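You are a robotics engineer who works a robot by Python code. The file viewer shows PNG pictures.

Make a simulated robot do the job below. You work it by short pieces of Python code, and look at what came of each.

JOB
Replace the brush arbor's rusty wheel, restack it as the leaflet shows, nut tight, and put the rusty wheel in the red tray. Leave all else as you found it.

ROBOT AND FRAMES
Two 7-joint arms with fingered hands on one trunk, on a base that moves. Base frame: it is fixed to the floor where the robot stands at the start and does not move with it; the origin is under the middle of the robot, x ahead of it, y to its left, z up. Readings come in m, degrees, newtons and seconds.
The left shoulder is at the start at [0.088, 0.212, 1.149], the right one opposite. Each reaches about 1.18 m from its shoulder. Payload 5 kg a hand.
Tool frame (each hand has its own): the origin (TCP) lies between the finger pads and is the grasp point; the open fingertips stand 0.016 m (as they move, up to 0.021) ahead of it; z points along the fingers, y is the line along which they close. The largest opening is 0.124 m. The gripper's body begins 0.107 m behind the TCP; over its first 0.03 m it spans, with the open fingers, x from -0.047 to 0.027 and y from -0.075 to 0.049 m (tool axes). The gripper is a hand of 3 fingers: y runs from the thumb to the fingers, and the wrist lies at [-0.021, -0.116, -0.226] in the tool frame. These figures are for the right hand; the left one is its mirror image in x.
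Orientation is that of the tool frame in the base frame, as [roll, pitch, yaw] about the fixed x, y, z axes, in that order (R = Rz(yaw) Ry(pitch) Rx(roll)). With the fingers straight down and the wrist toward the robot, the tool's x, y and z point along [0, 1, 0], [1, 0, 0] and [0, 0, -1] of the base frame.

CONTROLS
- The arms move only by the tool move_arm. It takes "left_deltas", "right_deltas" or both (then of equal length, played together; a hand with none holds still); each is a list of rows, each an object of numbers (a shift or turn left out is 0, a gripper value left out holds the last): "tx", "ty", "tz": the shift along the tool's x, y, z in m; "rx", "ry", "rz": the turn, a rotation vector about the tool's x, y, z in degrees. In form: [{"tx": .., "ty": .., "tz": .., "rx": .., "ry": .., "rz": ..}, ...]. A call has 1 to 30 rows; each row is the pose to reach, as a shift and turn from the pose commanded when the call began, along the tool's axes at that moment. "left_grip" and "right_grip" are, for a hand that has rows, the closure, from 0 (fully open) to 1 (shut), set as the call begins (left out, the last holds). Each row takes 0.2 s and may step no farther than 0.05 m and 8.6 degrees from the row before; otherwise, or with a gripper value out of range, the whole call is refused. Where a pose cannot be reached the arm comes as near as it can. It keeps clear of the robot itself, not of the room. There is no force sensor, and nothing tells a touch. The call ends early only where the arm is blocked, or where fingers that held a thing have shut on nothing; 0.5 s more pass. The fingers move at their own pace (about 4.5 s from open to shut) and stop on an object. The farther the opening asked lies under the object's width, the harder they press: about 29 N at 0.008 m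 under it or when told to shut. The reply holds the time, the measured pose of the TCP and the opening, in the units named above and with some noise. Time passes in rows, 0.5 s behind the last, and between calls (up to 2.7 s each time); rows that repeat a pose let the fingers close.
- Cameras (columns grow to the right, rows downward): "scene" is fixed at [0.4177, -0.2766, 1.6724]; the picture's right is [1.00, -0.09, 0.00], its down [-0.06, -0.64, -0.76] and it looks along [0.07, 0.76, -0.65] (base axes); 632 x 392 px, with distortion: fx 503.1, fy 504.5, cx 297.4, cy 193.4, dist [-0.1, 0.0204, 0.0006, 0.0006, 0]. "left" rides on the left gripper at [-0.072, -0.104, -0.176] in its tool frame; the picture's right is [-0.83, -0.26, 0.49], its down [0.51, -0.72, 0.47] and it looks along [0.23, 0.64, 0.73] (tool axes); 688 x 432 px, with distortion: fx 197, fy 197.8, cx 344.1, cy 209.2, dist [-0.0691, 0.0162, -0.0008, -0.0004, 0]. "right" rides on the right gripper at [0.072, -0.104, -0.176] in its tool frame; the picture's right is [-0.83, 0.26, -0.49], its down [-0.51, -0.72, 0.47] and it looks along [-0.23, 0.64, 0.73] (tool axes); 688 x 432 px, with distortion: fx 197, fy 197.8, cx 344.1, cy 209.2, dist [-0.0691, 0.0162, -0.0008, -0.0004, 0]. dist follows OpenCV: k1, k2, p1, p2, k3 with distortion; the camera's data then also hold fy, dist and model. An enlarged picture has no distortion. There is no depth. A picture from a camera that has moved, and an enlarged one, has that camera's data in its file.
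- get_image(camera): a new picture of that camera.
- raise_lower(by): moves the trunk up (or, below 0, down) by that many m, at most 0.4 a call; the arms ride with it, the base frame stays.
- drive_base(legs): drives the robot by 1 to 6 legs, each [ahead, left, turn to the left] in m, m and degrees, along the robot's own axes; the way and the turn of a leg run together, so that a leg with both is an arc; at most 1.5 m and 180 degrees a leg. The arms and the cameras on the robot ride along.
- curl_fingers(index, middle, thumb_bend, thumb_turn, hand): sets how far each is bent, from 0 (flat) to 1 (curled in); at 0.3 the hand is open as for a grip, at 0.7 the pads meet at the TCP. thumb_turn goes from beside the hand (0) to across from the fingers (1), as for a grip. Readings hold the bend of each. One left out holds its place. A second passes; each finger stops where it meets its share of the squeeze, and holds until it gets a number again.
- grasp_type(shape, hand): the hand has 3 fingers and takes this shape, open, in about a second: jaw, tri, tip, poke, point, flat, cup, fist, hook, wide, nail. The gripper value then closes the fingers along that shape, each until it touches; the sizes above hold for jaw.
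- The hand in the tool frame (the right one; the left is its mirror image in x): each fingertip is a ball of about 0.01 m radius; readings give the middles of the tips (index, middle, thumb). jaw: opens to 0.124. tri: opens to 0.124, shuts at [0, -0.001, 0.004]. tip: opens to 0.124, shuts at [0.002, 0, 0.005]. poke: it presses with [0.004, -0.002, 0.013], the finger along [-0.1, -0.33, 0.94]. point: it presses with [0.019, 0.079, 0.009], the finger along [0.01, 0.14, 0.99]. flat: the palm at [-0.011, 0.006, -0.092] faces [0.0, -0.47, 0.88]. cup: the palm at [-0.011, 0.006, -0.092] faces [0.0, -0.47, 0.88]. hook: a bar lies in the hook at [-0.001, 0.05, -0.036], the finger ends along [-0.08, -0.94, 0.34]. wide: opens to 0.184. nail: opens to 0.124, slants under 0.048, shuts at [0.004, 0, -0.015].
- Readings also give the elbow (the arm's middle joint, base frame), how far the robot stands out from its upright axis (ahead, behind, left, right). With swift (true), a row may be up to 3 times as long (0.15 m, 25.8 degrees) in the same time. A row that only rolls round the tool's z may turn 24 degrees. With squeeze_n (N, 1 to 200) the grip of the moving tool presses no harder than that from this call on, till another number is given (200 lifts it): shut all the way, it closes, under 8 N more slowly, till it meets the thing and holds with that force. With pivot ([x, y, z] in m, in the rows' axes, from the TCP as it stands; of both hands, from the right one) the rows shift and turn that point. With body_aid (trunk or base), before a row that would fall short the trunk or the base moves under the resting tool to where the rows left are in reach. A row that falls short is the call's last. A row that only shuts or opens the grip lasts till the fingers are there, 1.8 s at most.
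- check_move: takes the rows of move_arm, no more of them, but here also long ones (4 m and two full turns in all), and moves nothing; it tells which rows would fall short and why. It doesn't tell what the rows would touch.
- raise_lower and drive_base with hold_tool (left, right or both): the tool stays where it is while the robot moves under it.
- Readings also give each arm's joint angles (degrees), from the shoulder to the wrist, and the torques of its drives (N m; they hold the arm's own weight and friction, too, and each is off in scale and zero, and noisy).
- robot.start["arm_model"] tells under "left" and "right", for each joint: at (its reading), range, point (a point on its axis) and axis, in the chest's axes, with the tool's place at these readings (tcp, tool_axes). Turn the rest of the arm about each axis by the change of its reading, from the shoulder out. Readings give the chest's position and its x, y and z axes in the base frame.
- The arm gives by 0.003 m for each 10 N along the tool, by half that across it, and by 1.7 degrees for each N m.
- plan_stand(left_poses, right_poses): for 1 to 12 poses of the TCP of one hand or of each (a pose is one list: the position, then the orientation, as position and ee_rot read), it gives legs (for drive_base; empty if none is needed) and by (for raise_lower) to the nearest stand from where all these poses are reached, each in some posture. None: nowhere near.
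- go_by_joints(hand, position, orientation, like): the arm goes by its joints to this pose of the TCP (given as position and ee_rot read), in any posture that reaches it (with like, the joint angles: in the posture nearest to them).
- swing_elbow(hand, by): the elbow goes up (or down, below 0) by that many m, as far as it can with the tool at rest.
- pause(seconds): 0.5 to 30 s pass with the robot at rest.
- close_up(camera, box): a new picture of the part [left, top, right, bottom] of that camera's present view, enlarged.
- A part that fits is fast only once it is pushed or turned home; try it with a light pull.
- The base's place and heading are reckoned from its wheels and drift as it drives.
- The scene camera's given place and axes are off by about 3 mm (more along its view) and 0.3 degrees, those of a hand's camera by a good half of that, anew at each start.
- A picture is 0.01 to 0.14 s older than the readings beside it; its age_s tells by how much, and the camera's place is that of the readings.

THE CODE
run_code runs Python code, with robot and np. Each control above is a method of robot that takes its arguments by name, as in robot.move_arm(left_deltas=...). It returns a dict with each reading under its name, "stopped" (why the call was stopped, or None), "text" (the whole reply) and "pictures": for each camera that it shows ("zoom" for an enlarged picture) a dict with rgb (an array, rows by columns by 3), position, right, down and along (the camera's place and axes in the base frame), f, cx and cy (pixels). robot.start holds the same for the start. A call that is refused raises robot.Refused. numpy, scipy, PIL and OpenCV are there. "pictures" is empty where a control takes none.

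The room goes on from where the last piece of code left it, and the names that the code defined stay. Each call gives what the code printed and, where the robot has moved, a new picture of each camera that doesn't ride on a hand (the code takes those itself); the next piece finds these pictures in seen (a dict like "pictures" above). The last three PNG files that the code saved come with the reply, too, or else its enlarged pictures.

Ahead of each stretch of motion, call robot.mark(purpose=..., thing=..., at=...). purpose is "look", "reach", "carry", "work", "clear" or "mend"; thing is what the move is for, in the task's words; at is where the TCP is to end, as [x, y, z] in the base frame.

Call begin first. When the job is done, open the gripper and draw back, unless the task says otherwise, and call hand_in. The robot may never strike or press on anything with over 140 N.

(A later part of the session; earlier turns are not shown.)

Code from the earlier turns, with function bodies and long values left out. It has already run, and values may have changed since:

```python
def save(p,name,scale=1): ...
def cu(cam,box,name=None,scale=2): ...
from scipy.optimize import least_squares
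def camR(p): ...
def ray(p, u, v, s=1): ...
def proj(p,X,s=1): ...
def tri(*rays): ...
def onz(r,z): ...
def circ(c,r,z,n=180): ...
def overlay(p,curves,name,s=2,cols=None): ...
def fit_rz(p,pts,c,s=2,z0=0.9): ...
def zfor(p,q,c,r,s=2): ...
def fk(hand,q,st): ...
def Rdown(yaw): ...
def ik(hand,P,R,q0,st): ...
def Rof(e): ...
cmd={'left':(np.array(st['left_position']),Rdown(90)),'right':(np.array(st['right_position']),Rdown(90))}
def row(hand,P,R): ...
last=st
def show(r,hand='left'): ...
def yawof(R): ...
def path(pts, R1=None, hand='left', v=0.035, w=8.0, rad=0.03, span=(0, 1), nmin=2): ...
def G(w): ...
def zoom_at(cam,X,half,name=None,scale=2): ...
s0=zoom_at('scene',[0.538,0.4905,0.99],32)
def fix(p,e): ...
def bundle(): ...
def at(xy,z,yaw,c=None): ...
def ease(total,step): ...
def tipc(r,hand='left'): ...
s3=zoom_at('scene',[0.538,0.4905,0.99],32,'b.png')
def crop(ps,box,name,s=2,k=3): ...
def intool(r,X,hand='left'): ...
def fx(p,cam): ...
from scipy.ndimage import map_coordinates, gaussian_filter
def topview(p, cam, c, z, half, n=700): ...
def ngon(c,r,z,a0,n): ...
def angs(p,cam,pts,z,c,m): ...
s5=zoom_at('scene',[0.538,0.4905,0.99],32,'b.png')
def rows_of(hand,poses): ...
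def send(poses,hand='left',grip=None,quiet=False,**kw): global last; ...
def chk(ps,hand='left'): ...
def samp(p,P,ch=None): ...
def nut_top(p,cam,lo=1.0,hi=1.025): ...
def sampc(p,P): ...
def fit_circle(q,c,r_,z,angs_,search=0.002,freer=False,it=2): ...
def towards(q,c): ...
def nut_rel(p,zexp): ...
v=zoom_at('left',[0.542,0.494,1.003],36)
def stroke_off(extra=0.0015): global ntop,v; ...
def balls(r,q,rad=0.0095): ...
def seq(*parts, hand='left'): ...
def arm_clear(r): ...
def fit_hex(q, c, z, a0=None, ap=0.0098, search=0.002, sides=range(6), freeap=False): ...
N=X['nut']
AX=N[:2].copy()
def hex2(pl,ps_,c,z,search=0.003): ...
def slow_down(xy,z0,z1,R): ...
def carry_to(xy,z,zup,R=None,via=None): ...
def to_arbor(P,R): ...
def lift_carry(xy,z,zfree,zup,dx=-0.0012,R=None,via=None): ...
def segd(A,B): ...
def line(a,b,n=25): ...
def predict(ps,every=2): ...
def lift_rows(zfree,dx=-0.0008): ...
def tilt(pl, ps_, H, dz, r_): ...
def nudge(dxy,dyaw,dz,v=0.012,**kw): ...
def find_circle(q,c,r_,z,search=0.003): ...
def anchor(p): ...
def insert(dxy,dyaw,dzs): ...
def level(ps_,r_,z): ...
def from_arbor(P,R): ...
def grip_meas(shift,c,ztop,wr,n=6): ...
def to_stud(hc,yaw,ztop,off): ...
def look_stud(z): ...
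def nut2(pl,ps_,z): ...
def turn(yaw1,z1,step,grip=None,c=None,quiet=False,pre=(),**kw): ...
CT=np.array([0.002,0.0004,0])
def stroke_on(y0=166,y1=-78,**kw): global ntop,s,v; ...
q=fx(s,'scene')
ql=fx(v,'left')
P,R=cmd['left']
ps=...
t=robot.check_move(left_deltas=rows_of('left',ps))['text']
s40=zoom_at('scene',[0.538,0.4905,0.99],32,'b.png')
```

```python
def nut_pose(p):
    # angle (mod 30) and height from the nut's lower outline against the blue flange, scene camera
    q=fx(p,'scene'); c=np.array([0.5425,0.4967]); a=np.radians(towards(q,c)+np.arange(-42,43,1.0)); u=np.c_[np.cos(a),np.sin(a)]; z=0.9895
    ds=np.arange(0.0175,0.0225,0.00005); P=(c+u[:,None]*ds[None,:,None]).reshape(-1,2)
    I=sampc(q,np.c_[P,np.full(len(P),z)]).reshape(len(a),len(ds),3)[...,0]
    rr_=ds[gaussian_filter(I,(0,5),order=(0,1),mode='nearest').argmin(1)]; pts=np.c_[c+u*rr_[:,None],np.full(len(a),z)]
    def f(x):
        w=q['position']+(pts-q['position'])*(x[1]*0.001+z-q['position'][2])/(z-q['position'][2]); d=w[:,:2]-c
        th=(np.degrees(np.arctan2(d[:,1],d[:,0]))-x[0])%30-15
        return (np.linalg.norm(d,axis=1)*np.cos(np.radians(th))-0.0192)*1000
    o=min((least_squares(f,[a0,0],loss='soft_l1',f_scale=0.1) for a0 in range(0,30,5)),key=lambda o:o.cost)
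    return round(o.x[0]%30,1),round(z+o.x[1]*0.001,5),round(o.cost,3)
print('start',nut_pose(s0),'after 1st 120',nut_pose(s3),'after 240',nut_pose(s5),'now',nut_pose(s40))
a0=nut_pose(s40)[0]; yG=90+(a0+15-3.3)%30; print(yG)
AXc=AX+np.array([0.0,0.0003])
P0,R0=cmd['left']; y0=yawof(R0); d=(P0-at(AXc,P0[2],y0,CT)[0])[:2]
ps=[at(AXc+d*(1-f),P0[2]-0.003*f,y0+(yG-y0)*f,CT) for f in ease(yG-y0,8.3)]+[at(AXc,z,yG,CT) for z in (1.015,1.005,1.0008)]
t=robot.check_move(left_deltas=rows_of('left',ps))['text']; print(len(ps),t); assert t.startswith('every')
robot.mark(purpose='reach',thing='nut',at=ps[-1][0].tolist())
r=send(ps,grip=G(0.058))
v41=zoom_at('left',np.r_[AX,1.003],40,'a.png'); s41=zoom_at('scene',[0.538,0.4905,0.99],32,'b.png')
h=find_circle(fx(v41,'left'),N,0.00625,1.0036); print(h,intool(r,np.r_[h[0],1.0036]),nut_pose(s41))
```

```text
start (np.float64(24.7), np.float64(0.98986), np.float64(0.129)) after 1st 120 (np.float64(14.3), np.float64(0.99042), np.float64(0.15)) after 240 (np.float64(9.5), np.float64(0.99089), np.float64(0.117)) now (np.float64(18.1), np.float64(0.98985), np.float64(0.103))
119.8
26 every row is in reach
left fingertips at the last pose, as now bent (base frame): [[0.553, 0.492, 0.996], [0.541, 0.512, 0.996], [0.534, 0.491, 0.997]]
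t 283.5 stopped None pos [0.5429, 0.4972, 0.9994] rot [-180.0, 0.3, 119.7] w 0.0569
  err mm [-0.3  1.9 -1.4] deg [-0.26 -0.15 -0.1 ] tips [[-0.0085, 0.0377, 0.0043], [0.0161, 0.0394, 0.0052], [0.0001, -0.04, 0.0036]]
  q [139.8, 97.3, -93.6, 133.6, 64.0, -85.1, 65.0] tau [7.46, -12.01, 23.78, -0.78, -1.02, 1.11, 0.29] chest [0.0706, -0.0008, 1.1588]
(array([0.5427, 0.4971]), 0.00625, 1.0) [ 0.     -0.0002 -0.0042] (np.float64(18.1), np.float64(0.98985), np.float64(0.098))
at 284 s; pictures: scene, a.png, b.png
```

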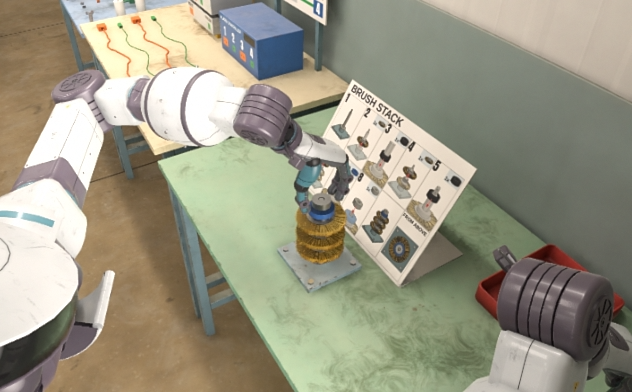

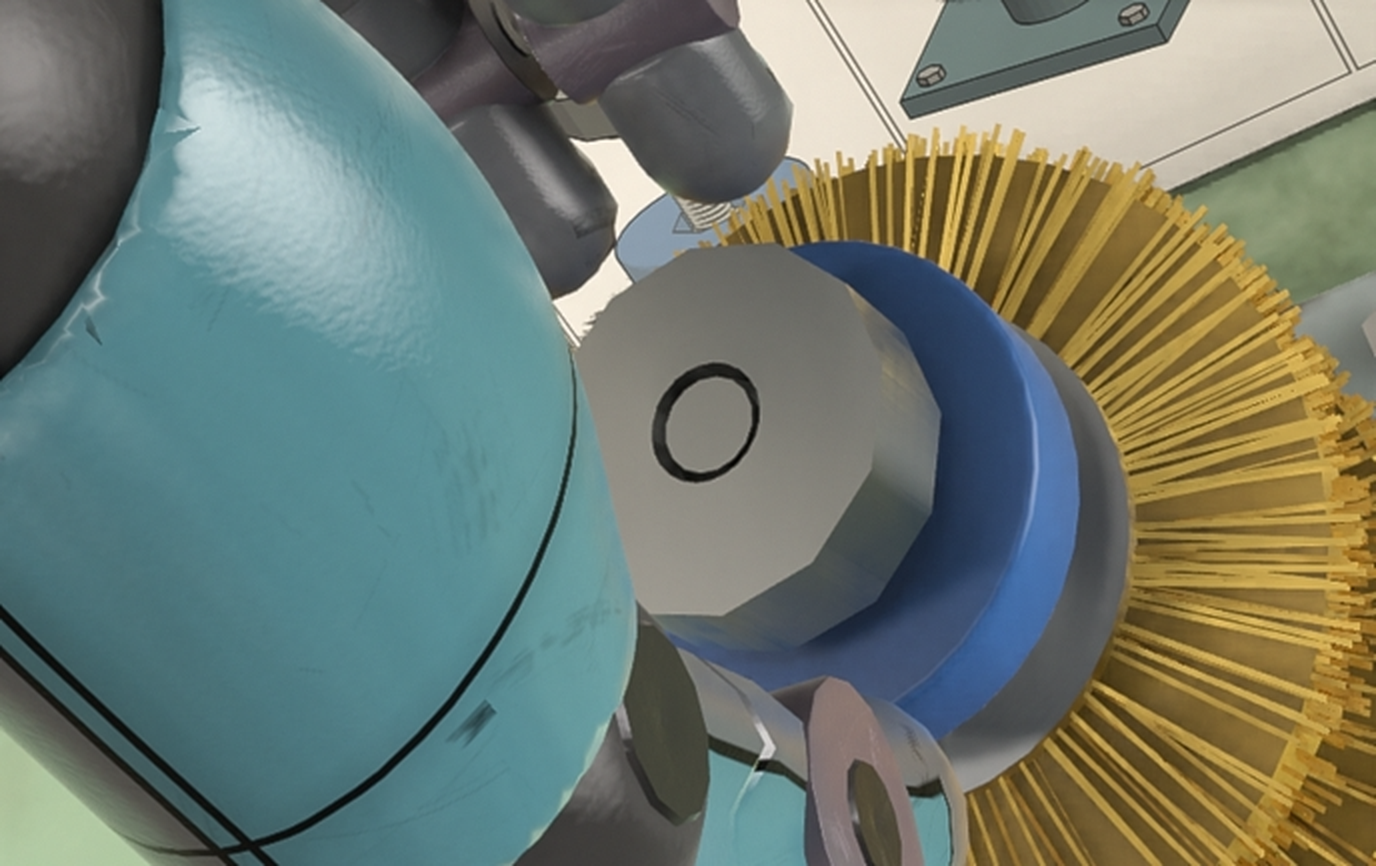

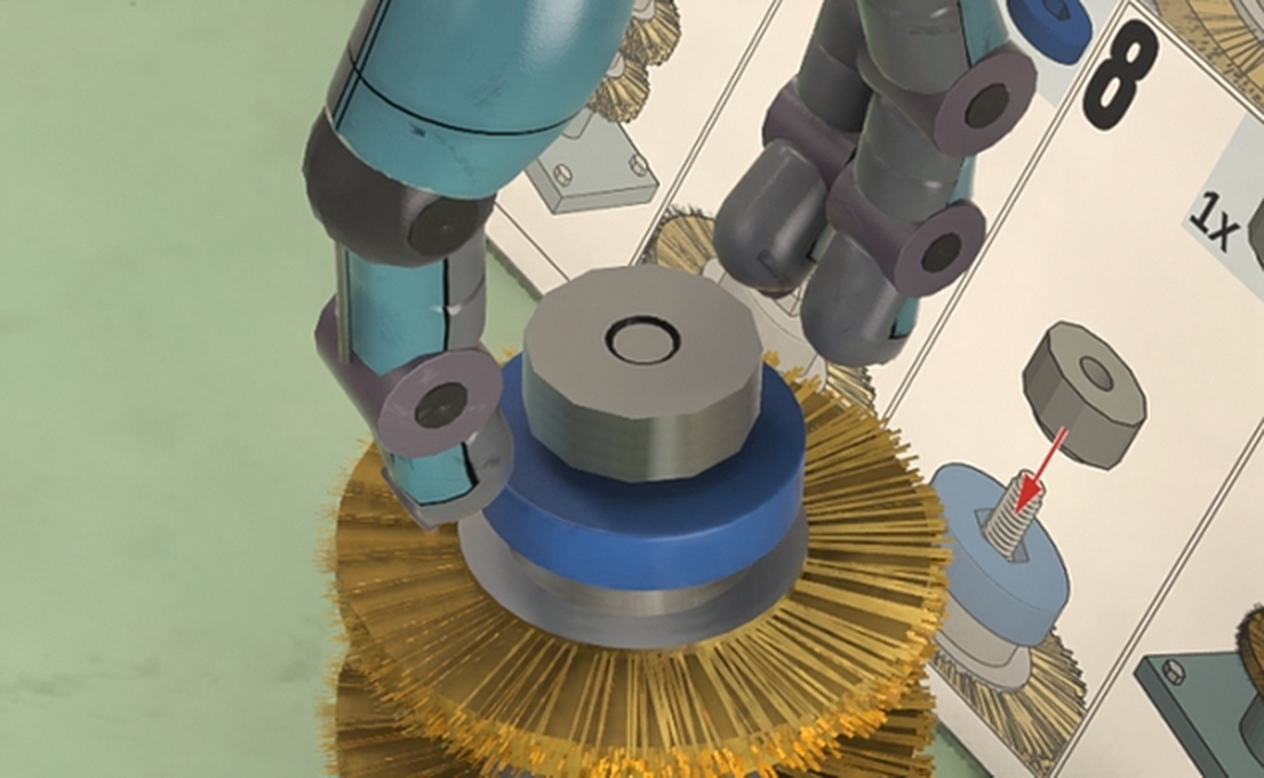

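```python
AXc=AXc+np.array([0.0004,-0.0012])
z=1.0015
robot.mark(purpose='work',thing='nut',at=at(AX,z,yG-20,CT)[0].tolist())
ps=[at(AXc,z,yG,CT)]*7+[at(AXc,z,yG-a,CT) for a in (3,7.5,12,16.5,20)]
r=send(ps,grip=1,squeeze_n=200)
v42=zoom_at('left',np.r_[AX,1.003],40,'a.png'); s42=zoom_at('scene',[0.538,0.4905,0.99],32,'b.png')
print(nut_pose(s42))
```

```text
t 286.4 stopped None pos [0.5443, 0.4977, 1.0012] rot [179.9, 0.1, 100.6] w 0.0246
  err mm [ 1.4  3.7 -0.3] deg [-0.08 -0.12  0.8 ] tips [[-0.0086, 0.0236, 0.0059], [0.0159, 0.0167, 0.004], [-0.0046, -0.0271, 0.0033]]
  q [140.9, 100.7, -94.0, 130.9, 71.9, -74.3, 42.4] tau [7.18, -16.57, 23.7, 1.53, 1.32, 3.46, 0.07] chest [0.0714, 0.0005, 1.1578]
(np.float64(18.0), np.float64(0.98985), np.float64(0.11))
at 286 s; pictures: scene, a.png, b.png
```

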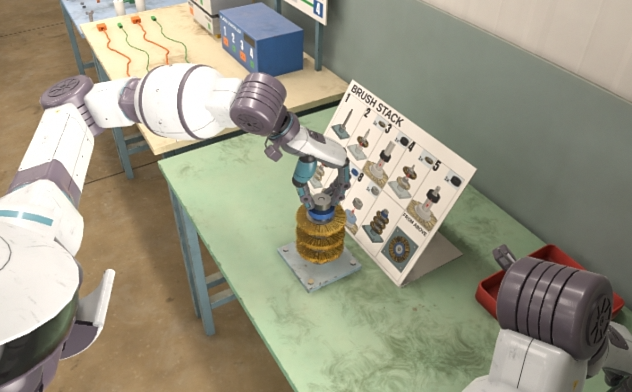

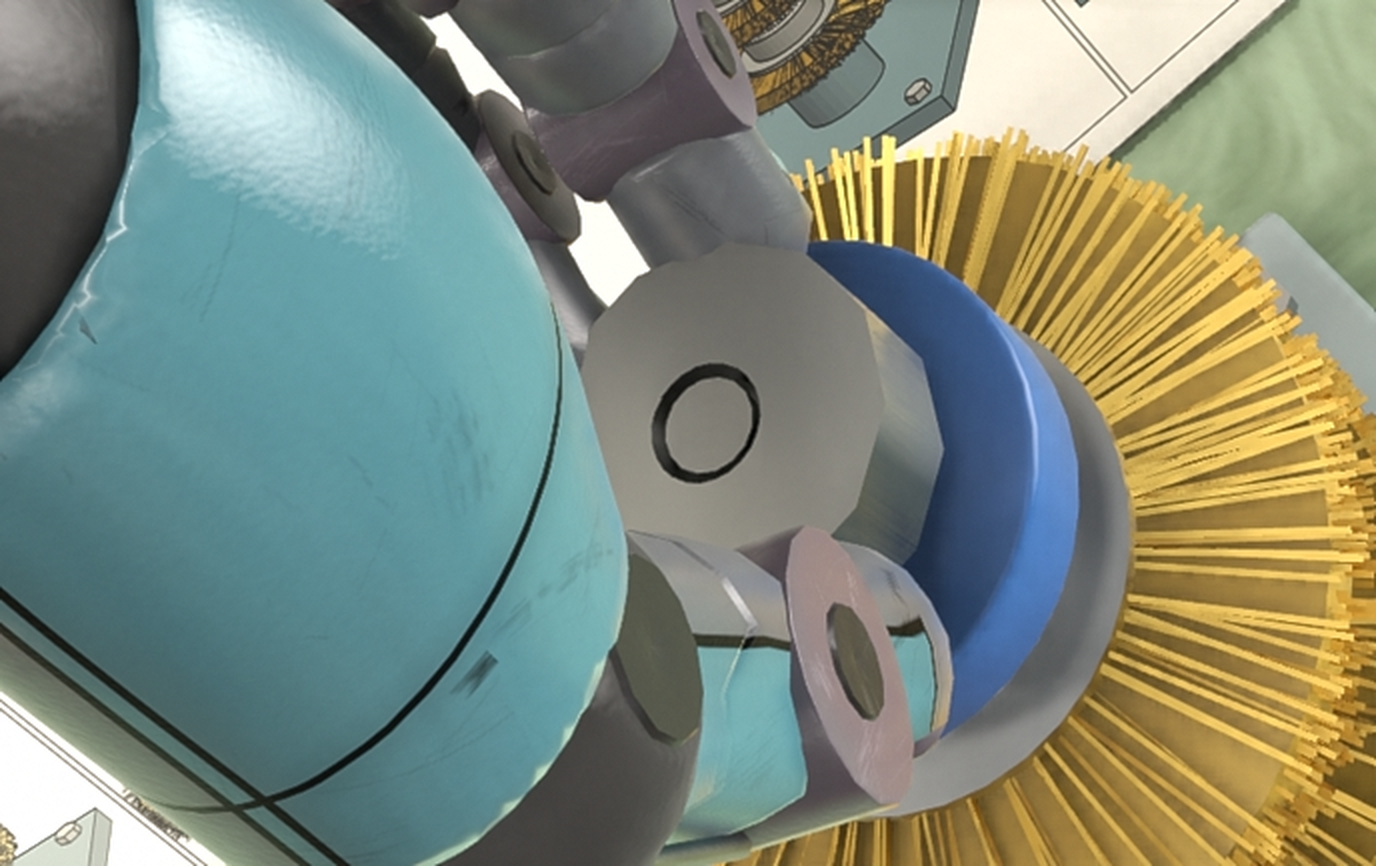

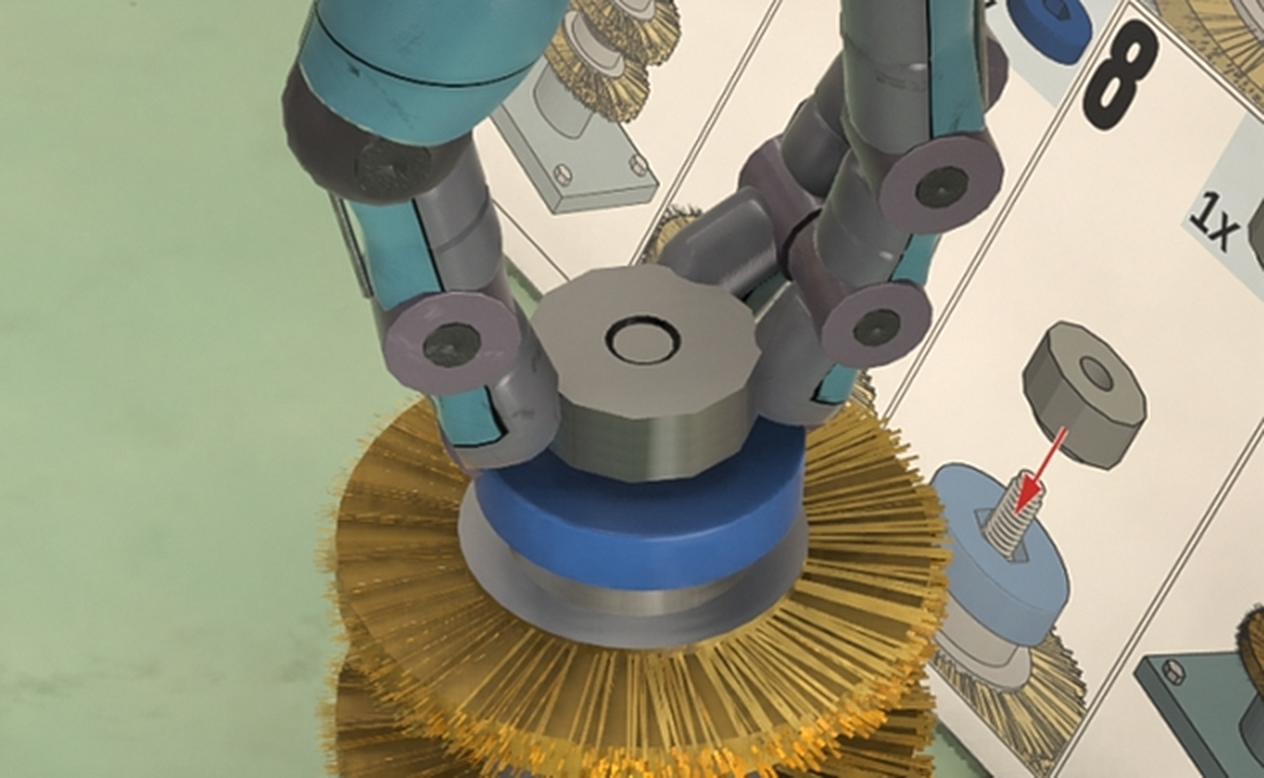

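```python
P0,R0=cmd['left']
ps=[cmd['left']]+path([P0+[0,0,0.06],[0.50,0.61,1.075]],Rdown(90),rad=0.025,v=0.03,span=(0.35,1))
t=robot.check_move(left_deltas=rows_of('left',ps))['text']; print(len(ps),t); assert t.startswith('every')
robot.mark(purpose='clear',thing='nut',at=ps[-1][0].tolist())
r=send(ps,grip=0)
s43=zoom_at('scene',[0.538,0.4905,0.99],32); print(nut_pose(s43),level(s43,0.03,0.961),level(s43,0.0277,0.973))
zf=cu('scene',[270,185,370,300],'a.png')
_=zoom_at('left',np.r_[AX,0.93],70,'b.png')
_=cu('right',[110,75,280,210],'c.png')
```

```text
9 every row is in reach
left fingertips at the last pose, as now bent (base frame): [[0.523, 0.602, 1.069], [0.517, 0.627, 1.071], [0.473, 0.606, 1.072]]
t 290.8 stopped None pos [0.4995, 0.6103, 1.0749] rot [179.8, -0.1, 90.0] w 0.1166
  err mm [-0.5  0.3 -0.1] deg [ 0.1 -0.2 -0. ] tips [[-0.0086, 0.0714, 0.0042], [0.0156, 0.0719, 0.0046], [0.0002, -0.073, 0.0025]]
  q [147.9, 107.3, -87.9, 118.0, 88.6, -79.7, 10.9] tau [3.98, -17.94, 23.66, -0.07, 0.06, 2.0, 0.09] chest [0.0713, 0.0002, 1.1568]
(np.float64(17.9), np.float64(0.98985), np.float64(0.098)) (np.float64(0.9616), 0.97) (np.float64(0.9727), 0.97)
3.38 times; it has an f, cx and cy of its own
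2.99 times; it has an f, cx and cy of its own
at 293 s; pictures: scene, a.png, b.png, c.png
```

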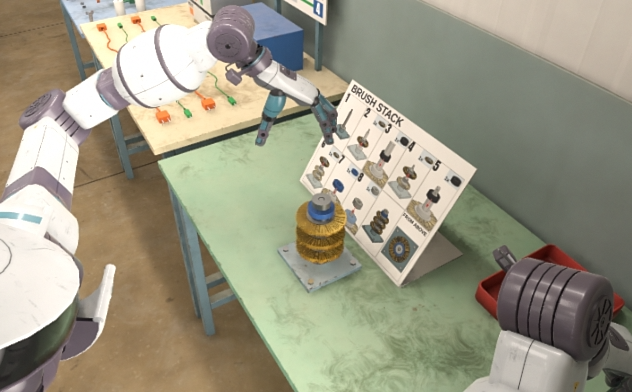

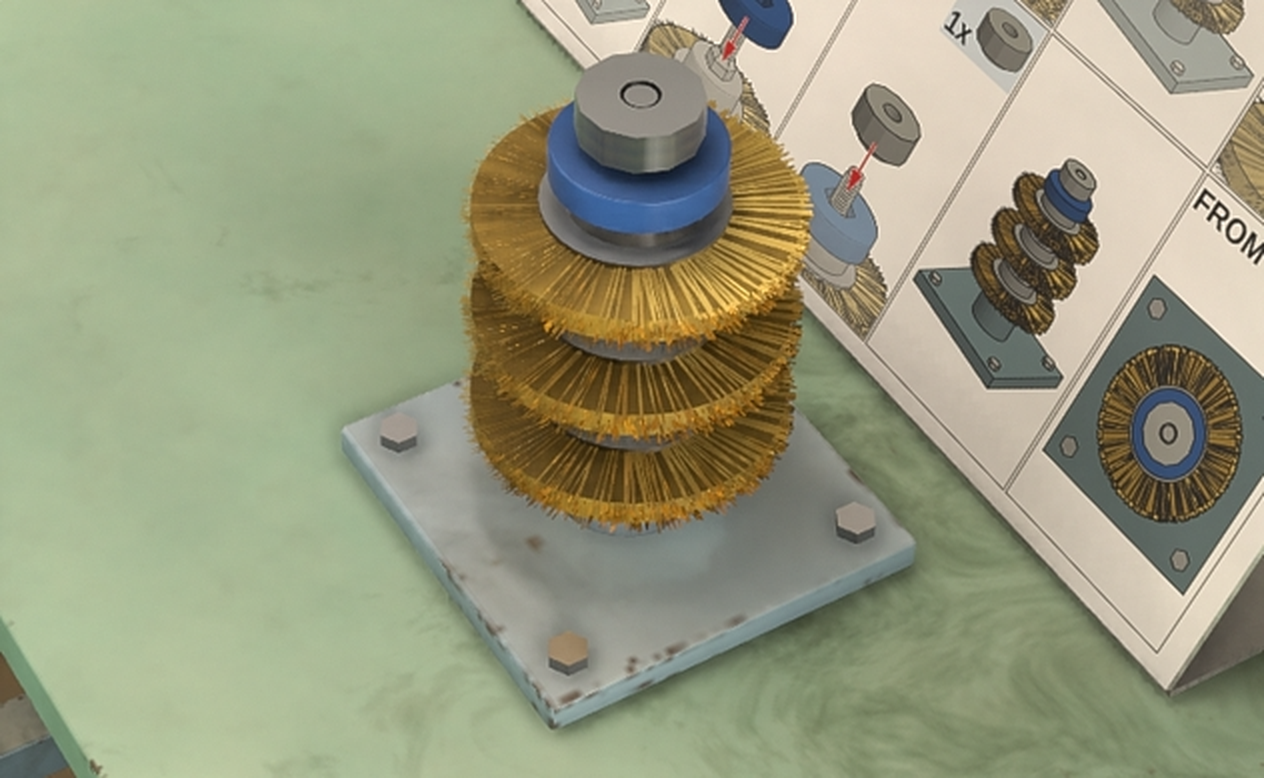

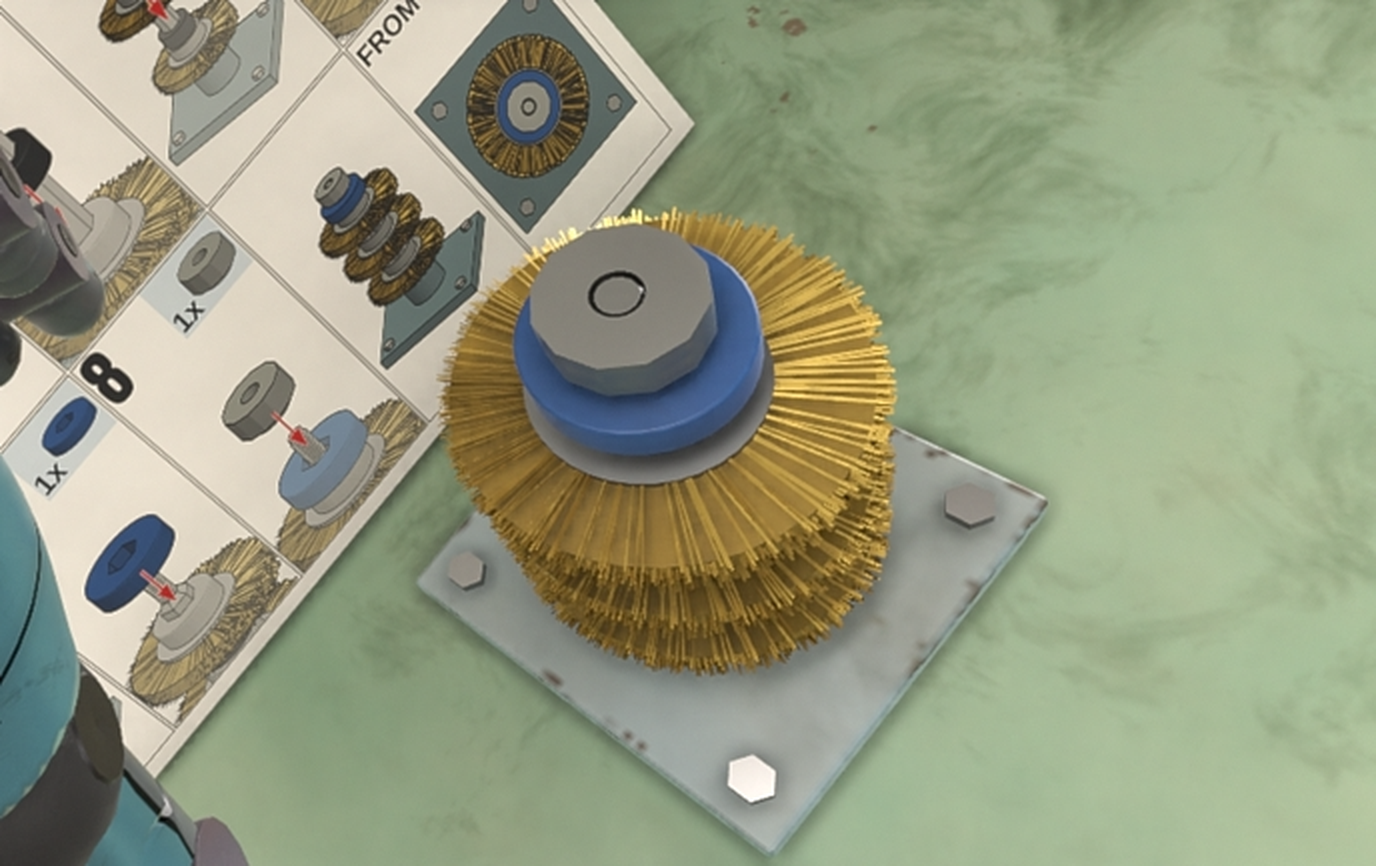

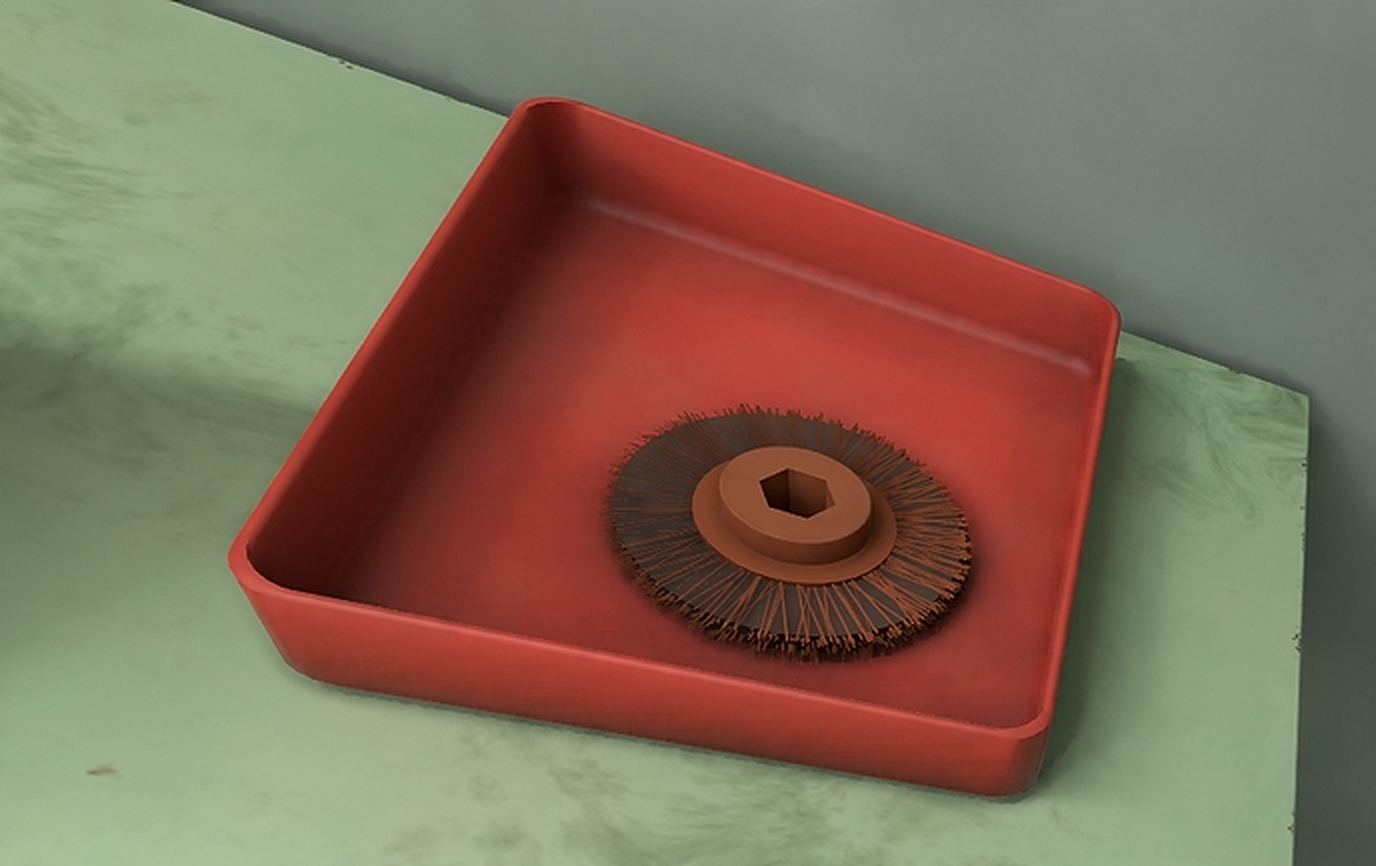

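Request:
hand_in()

```text
Handed in.
```

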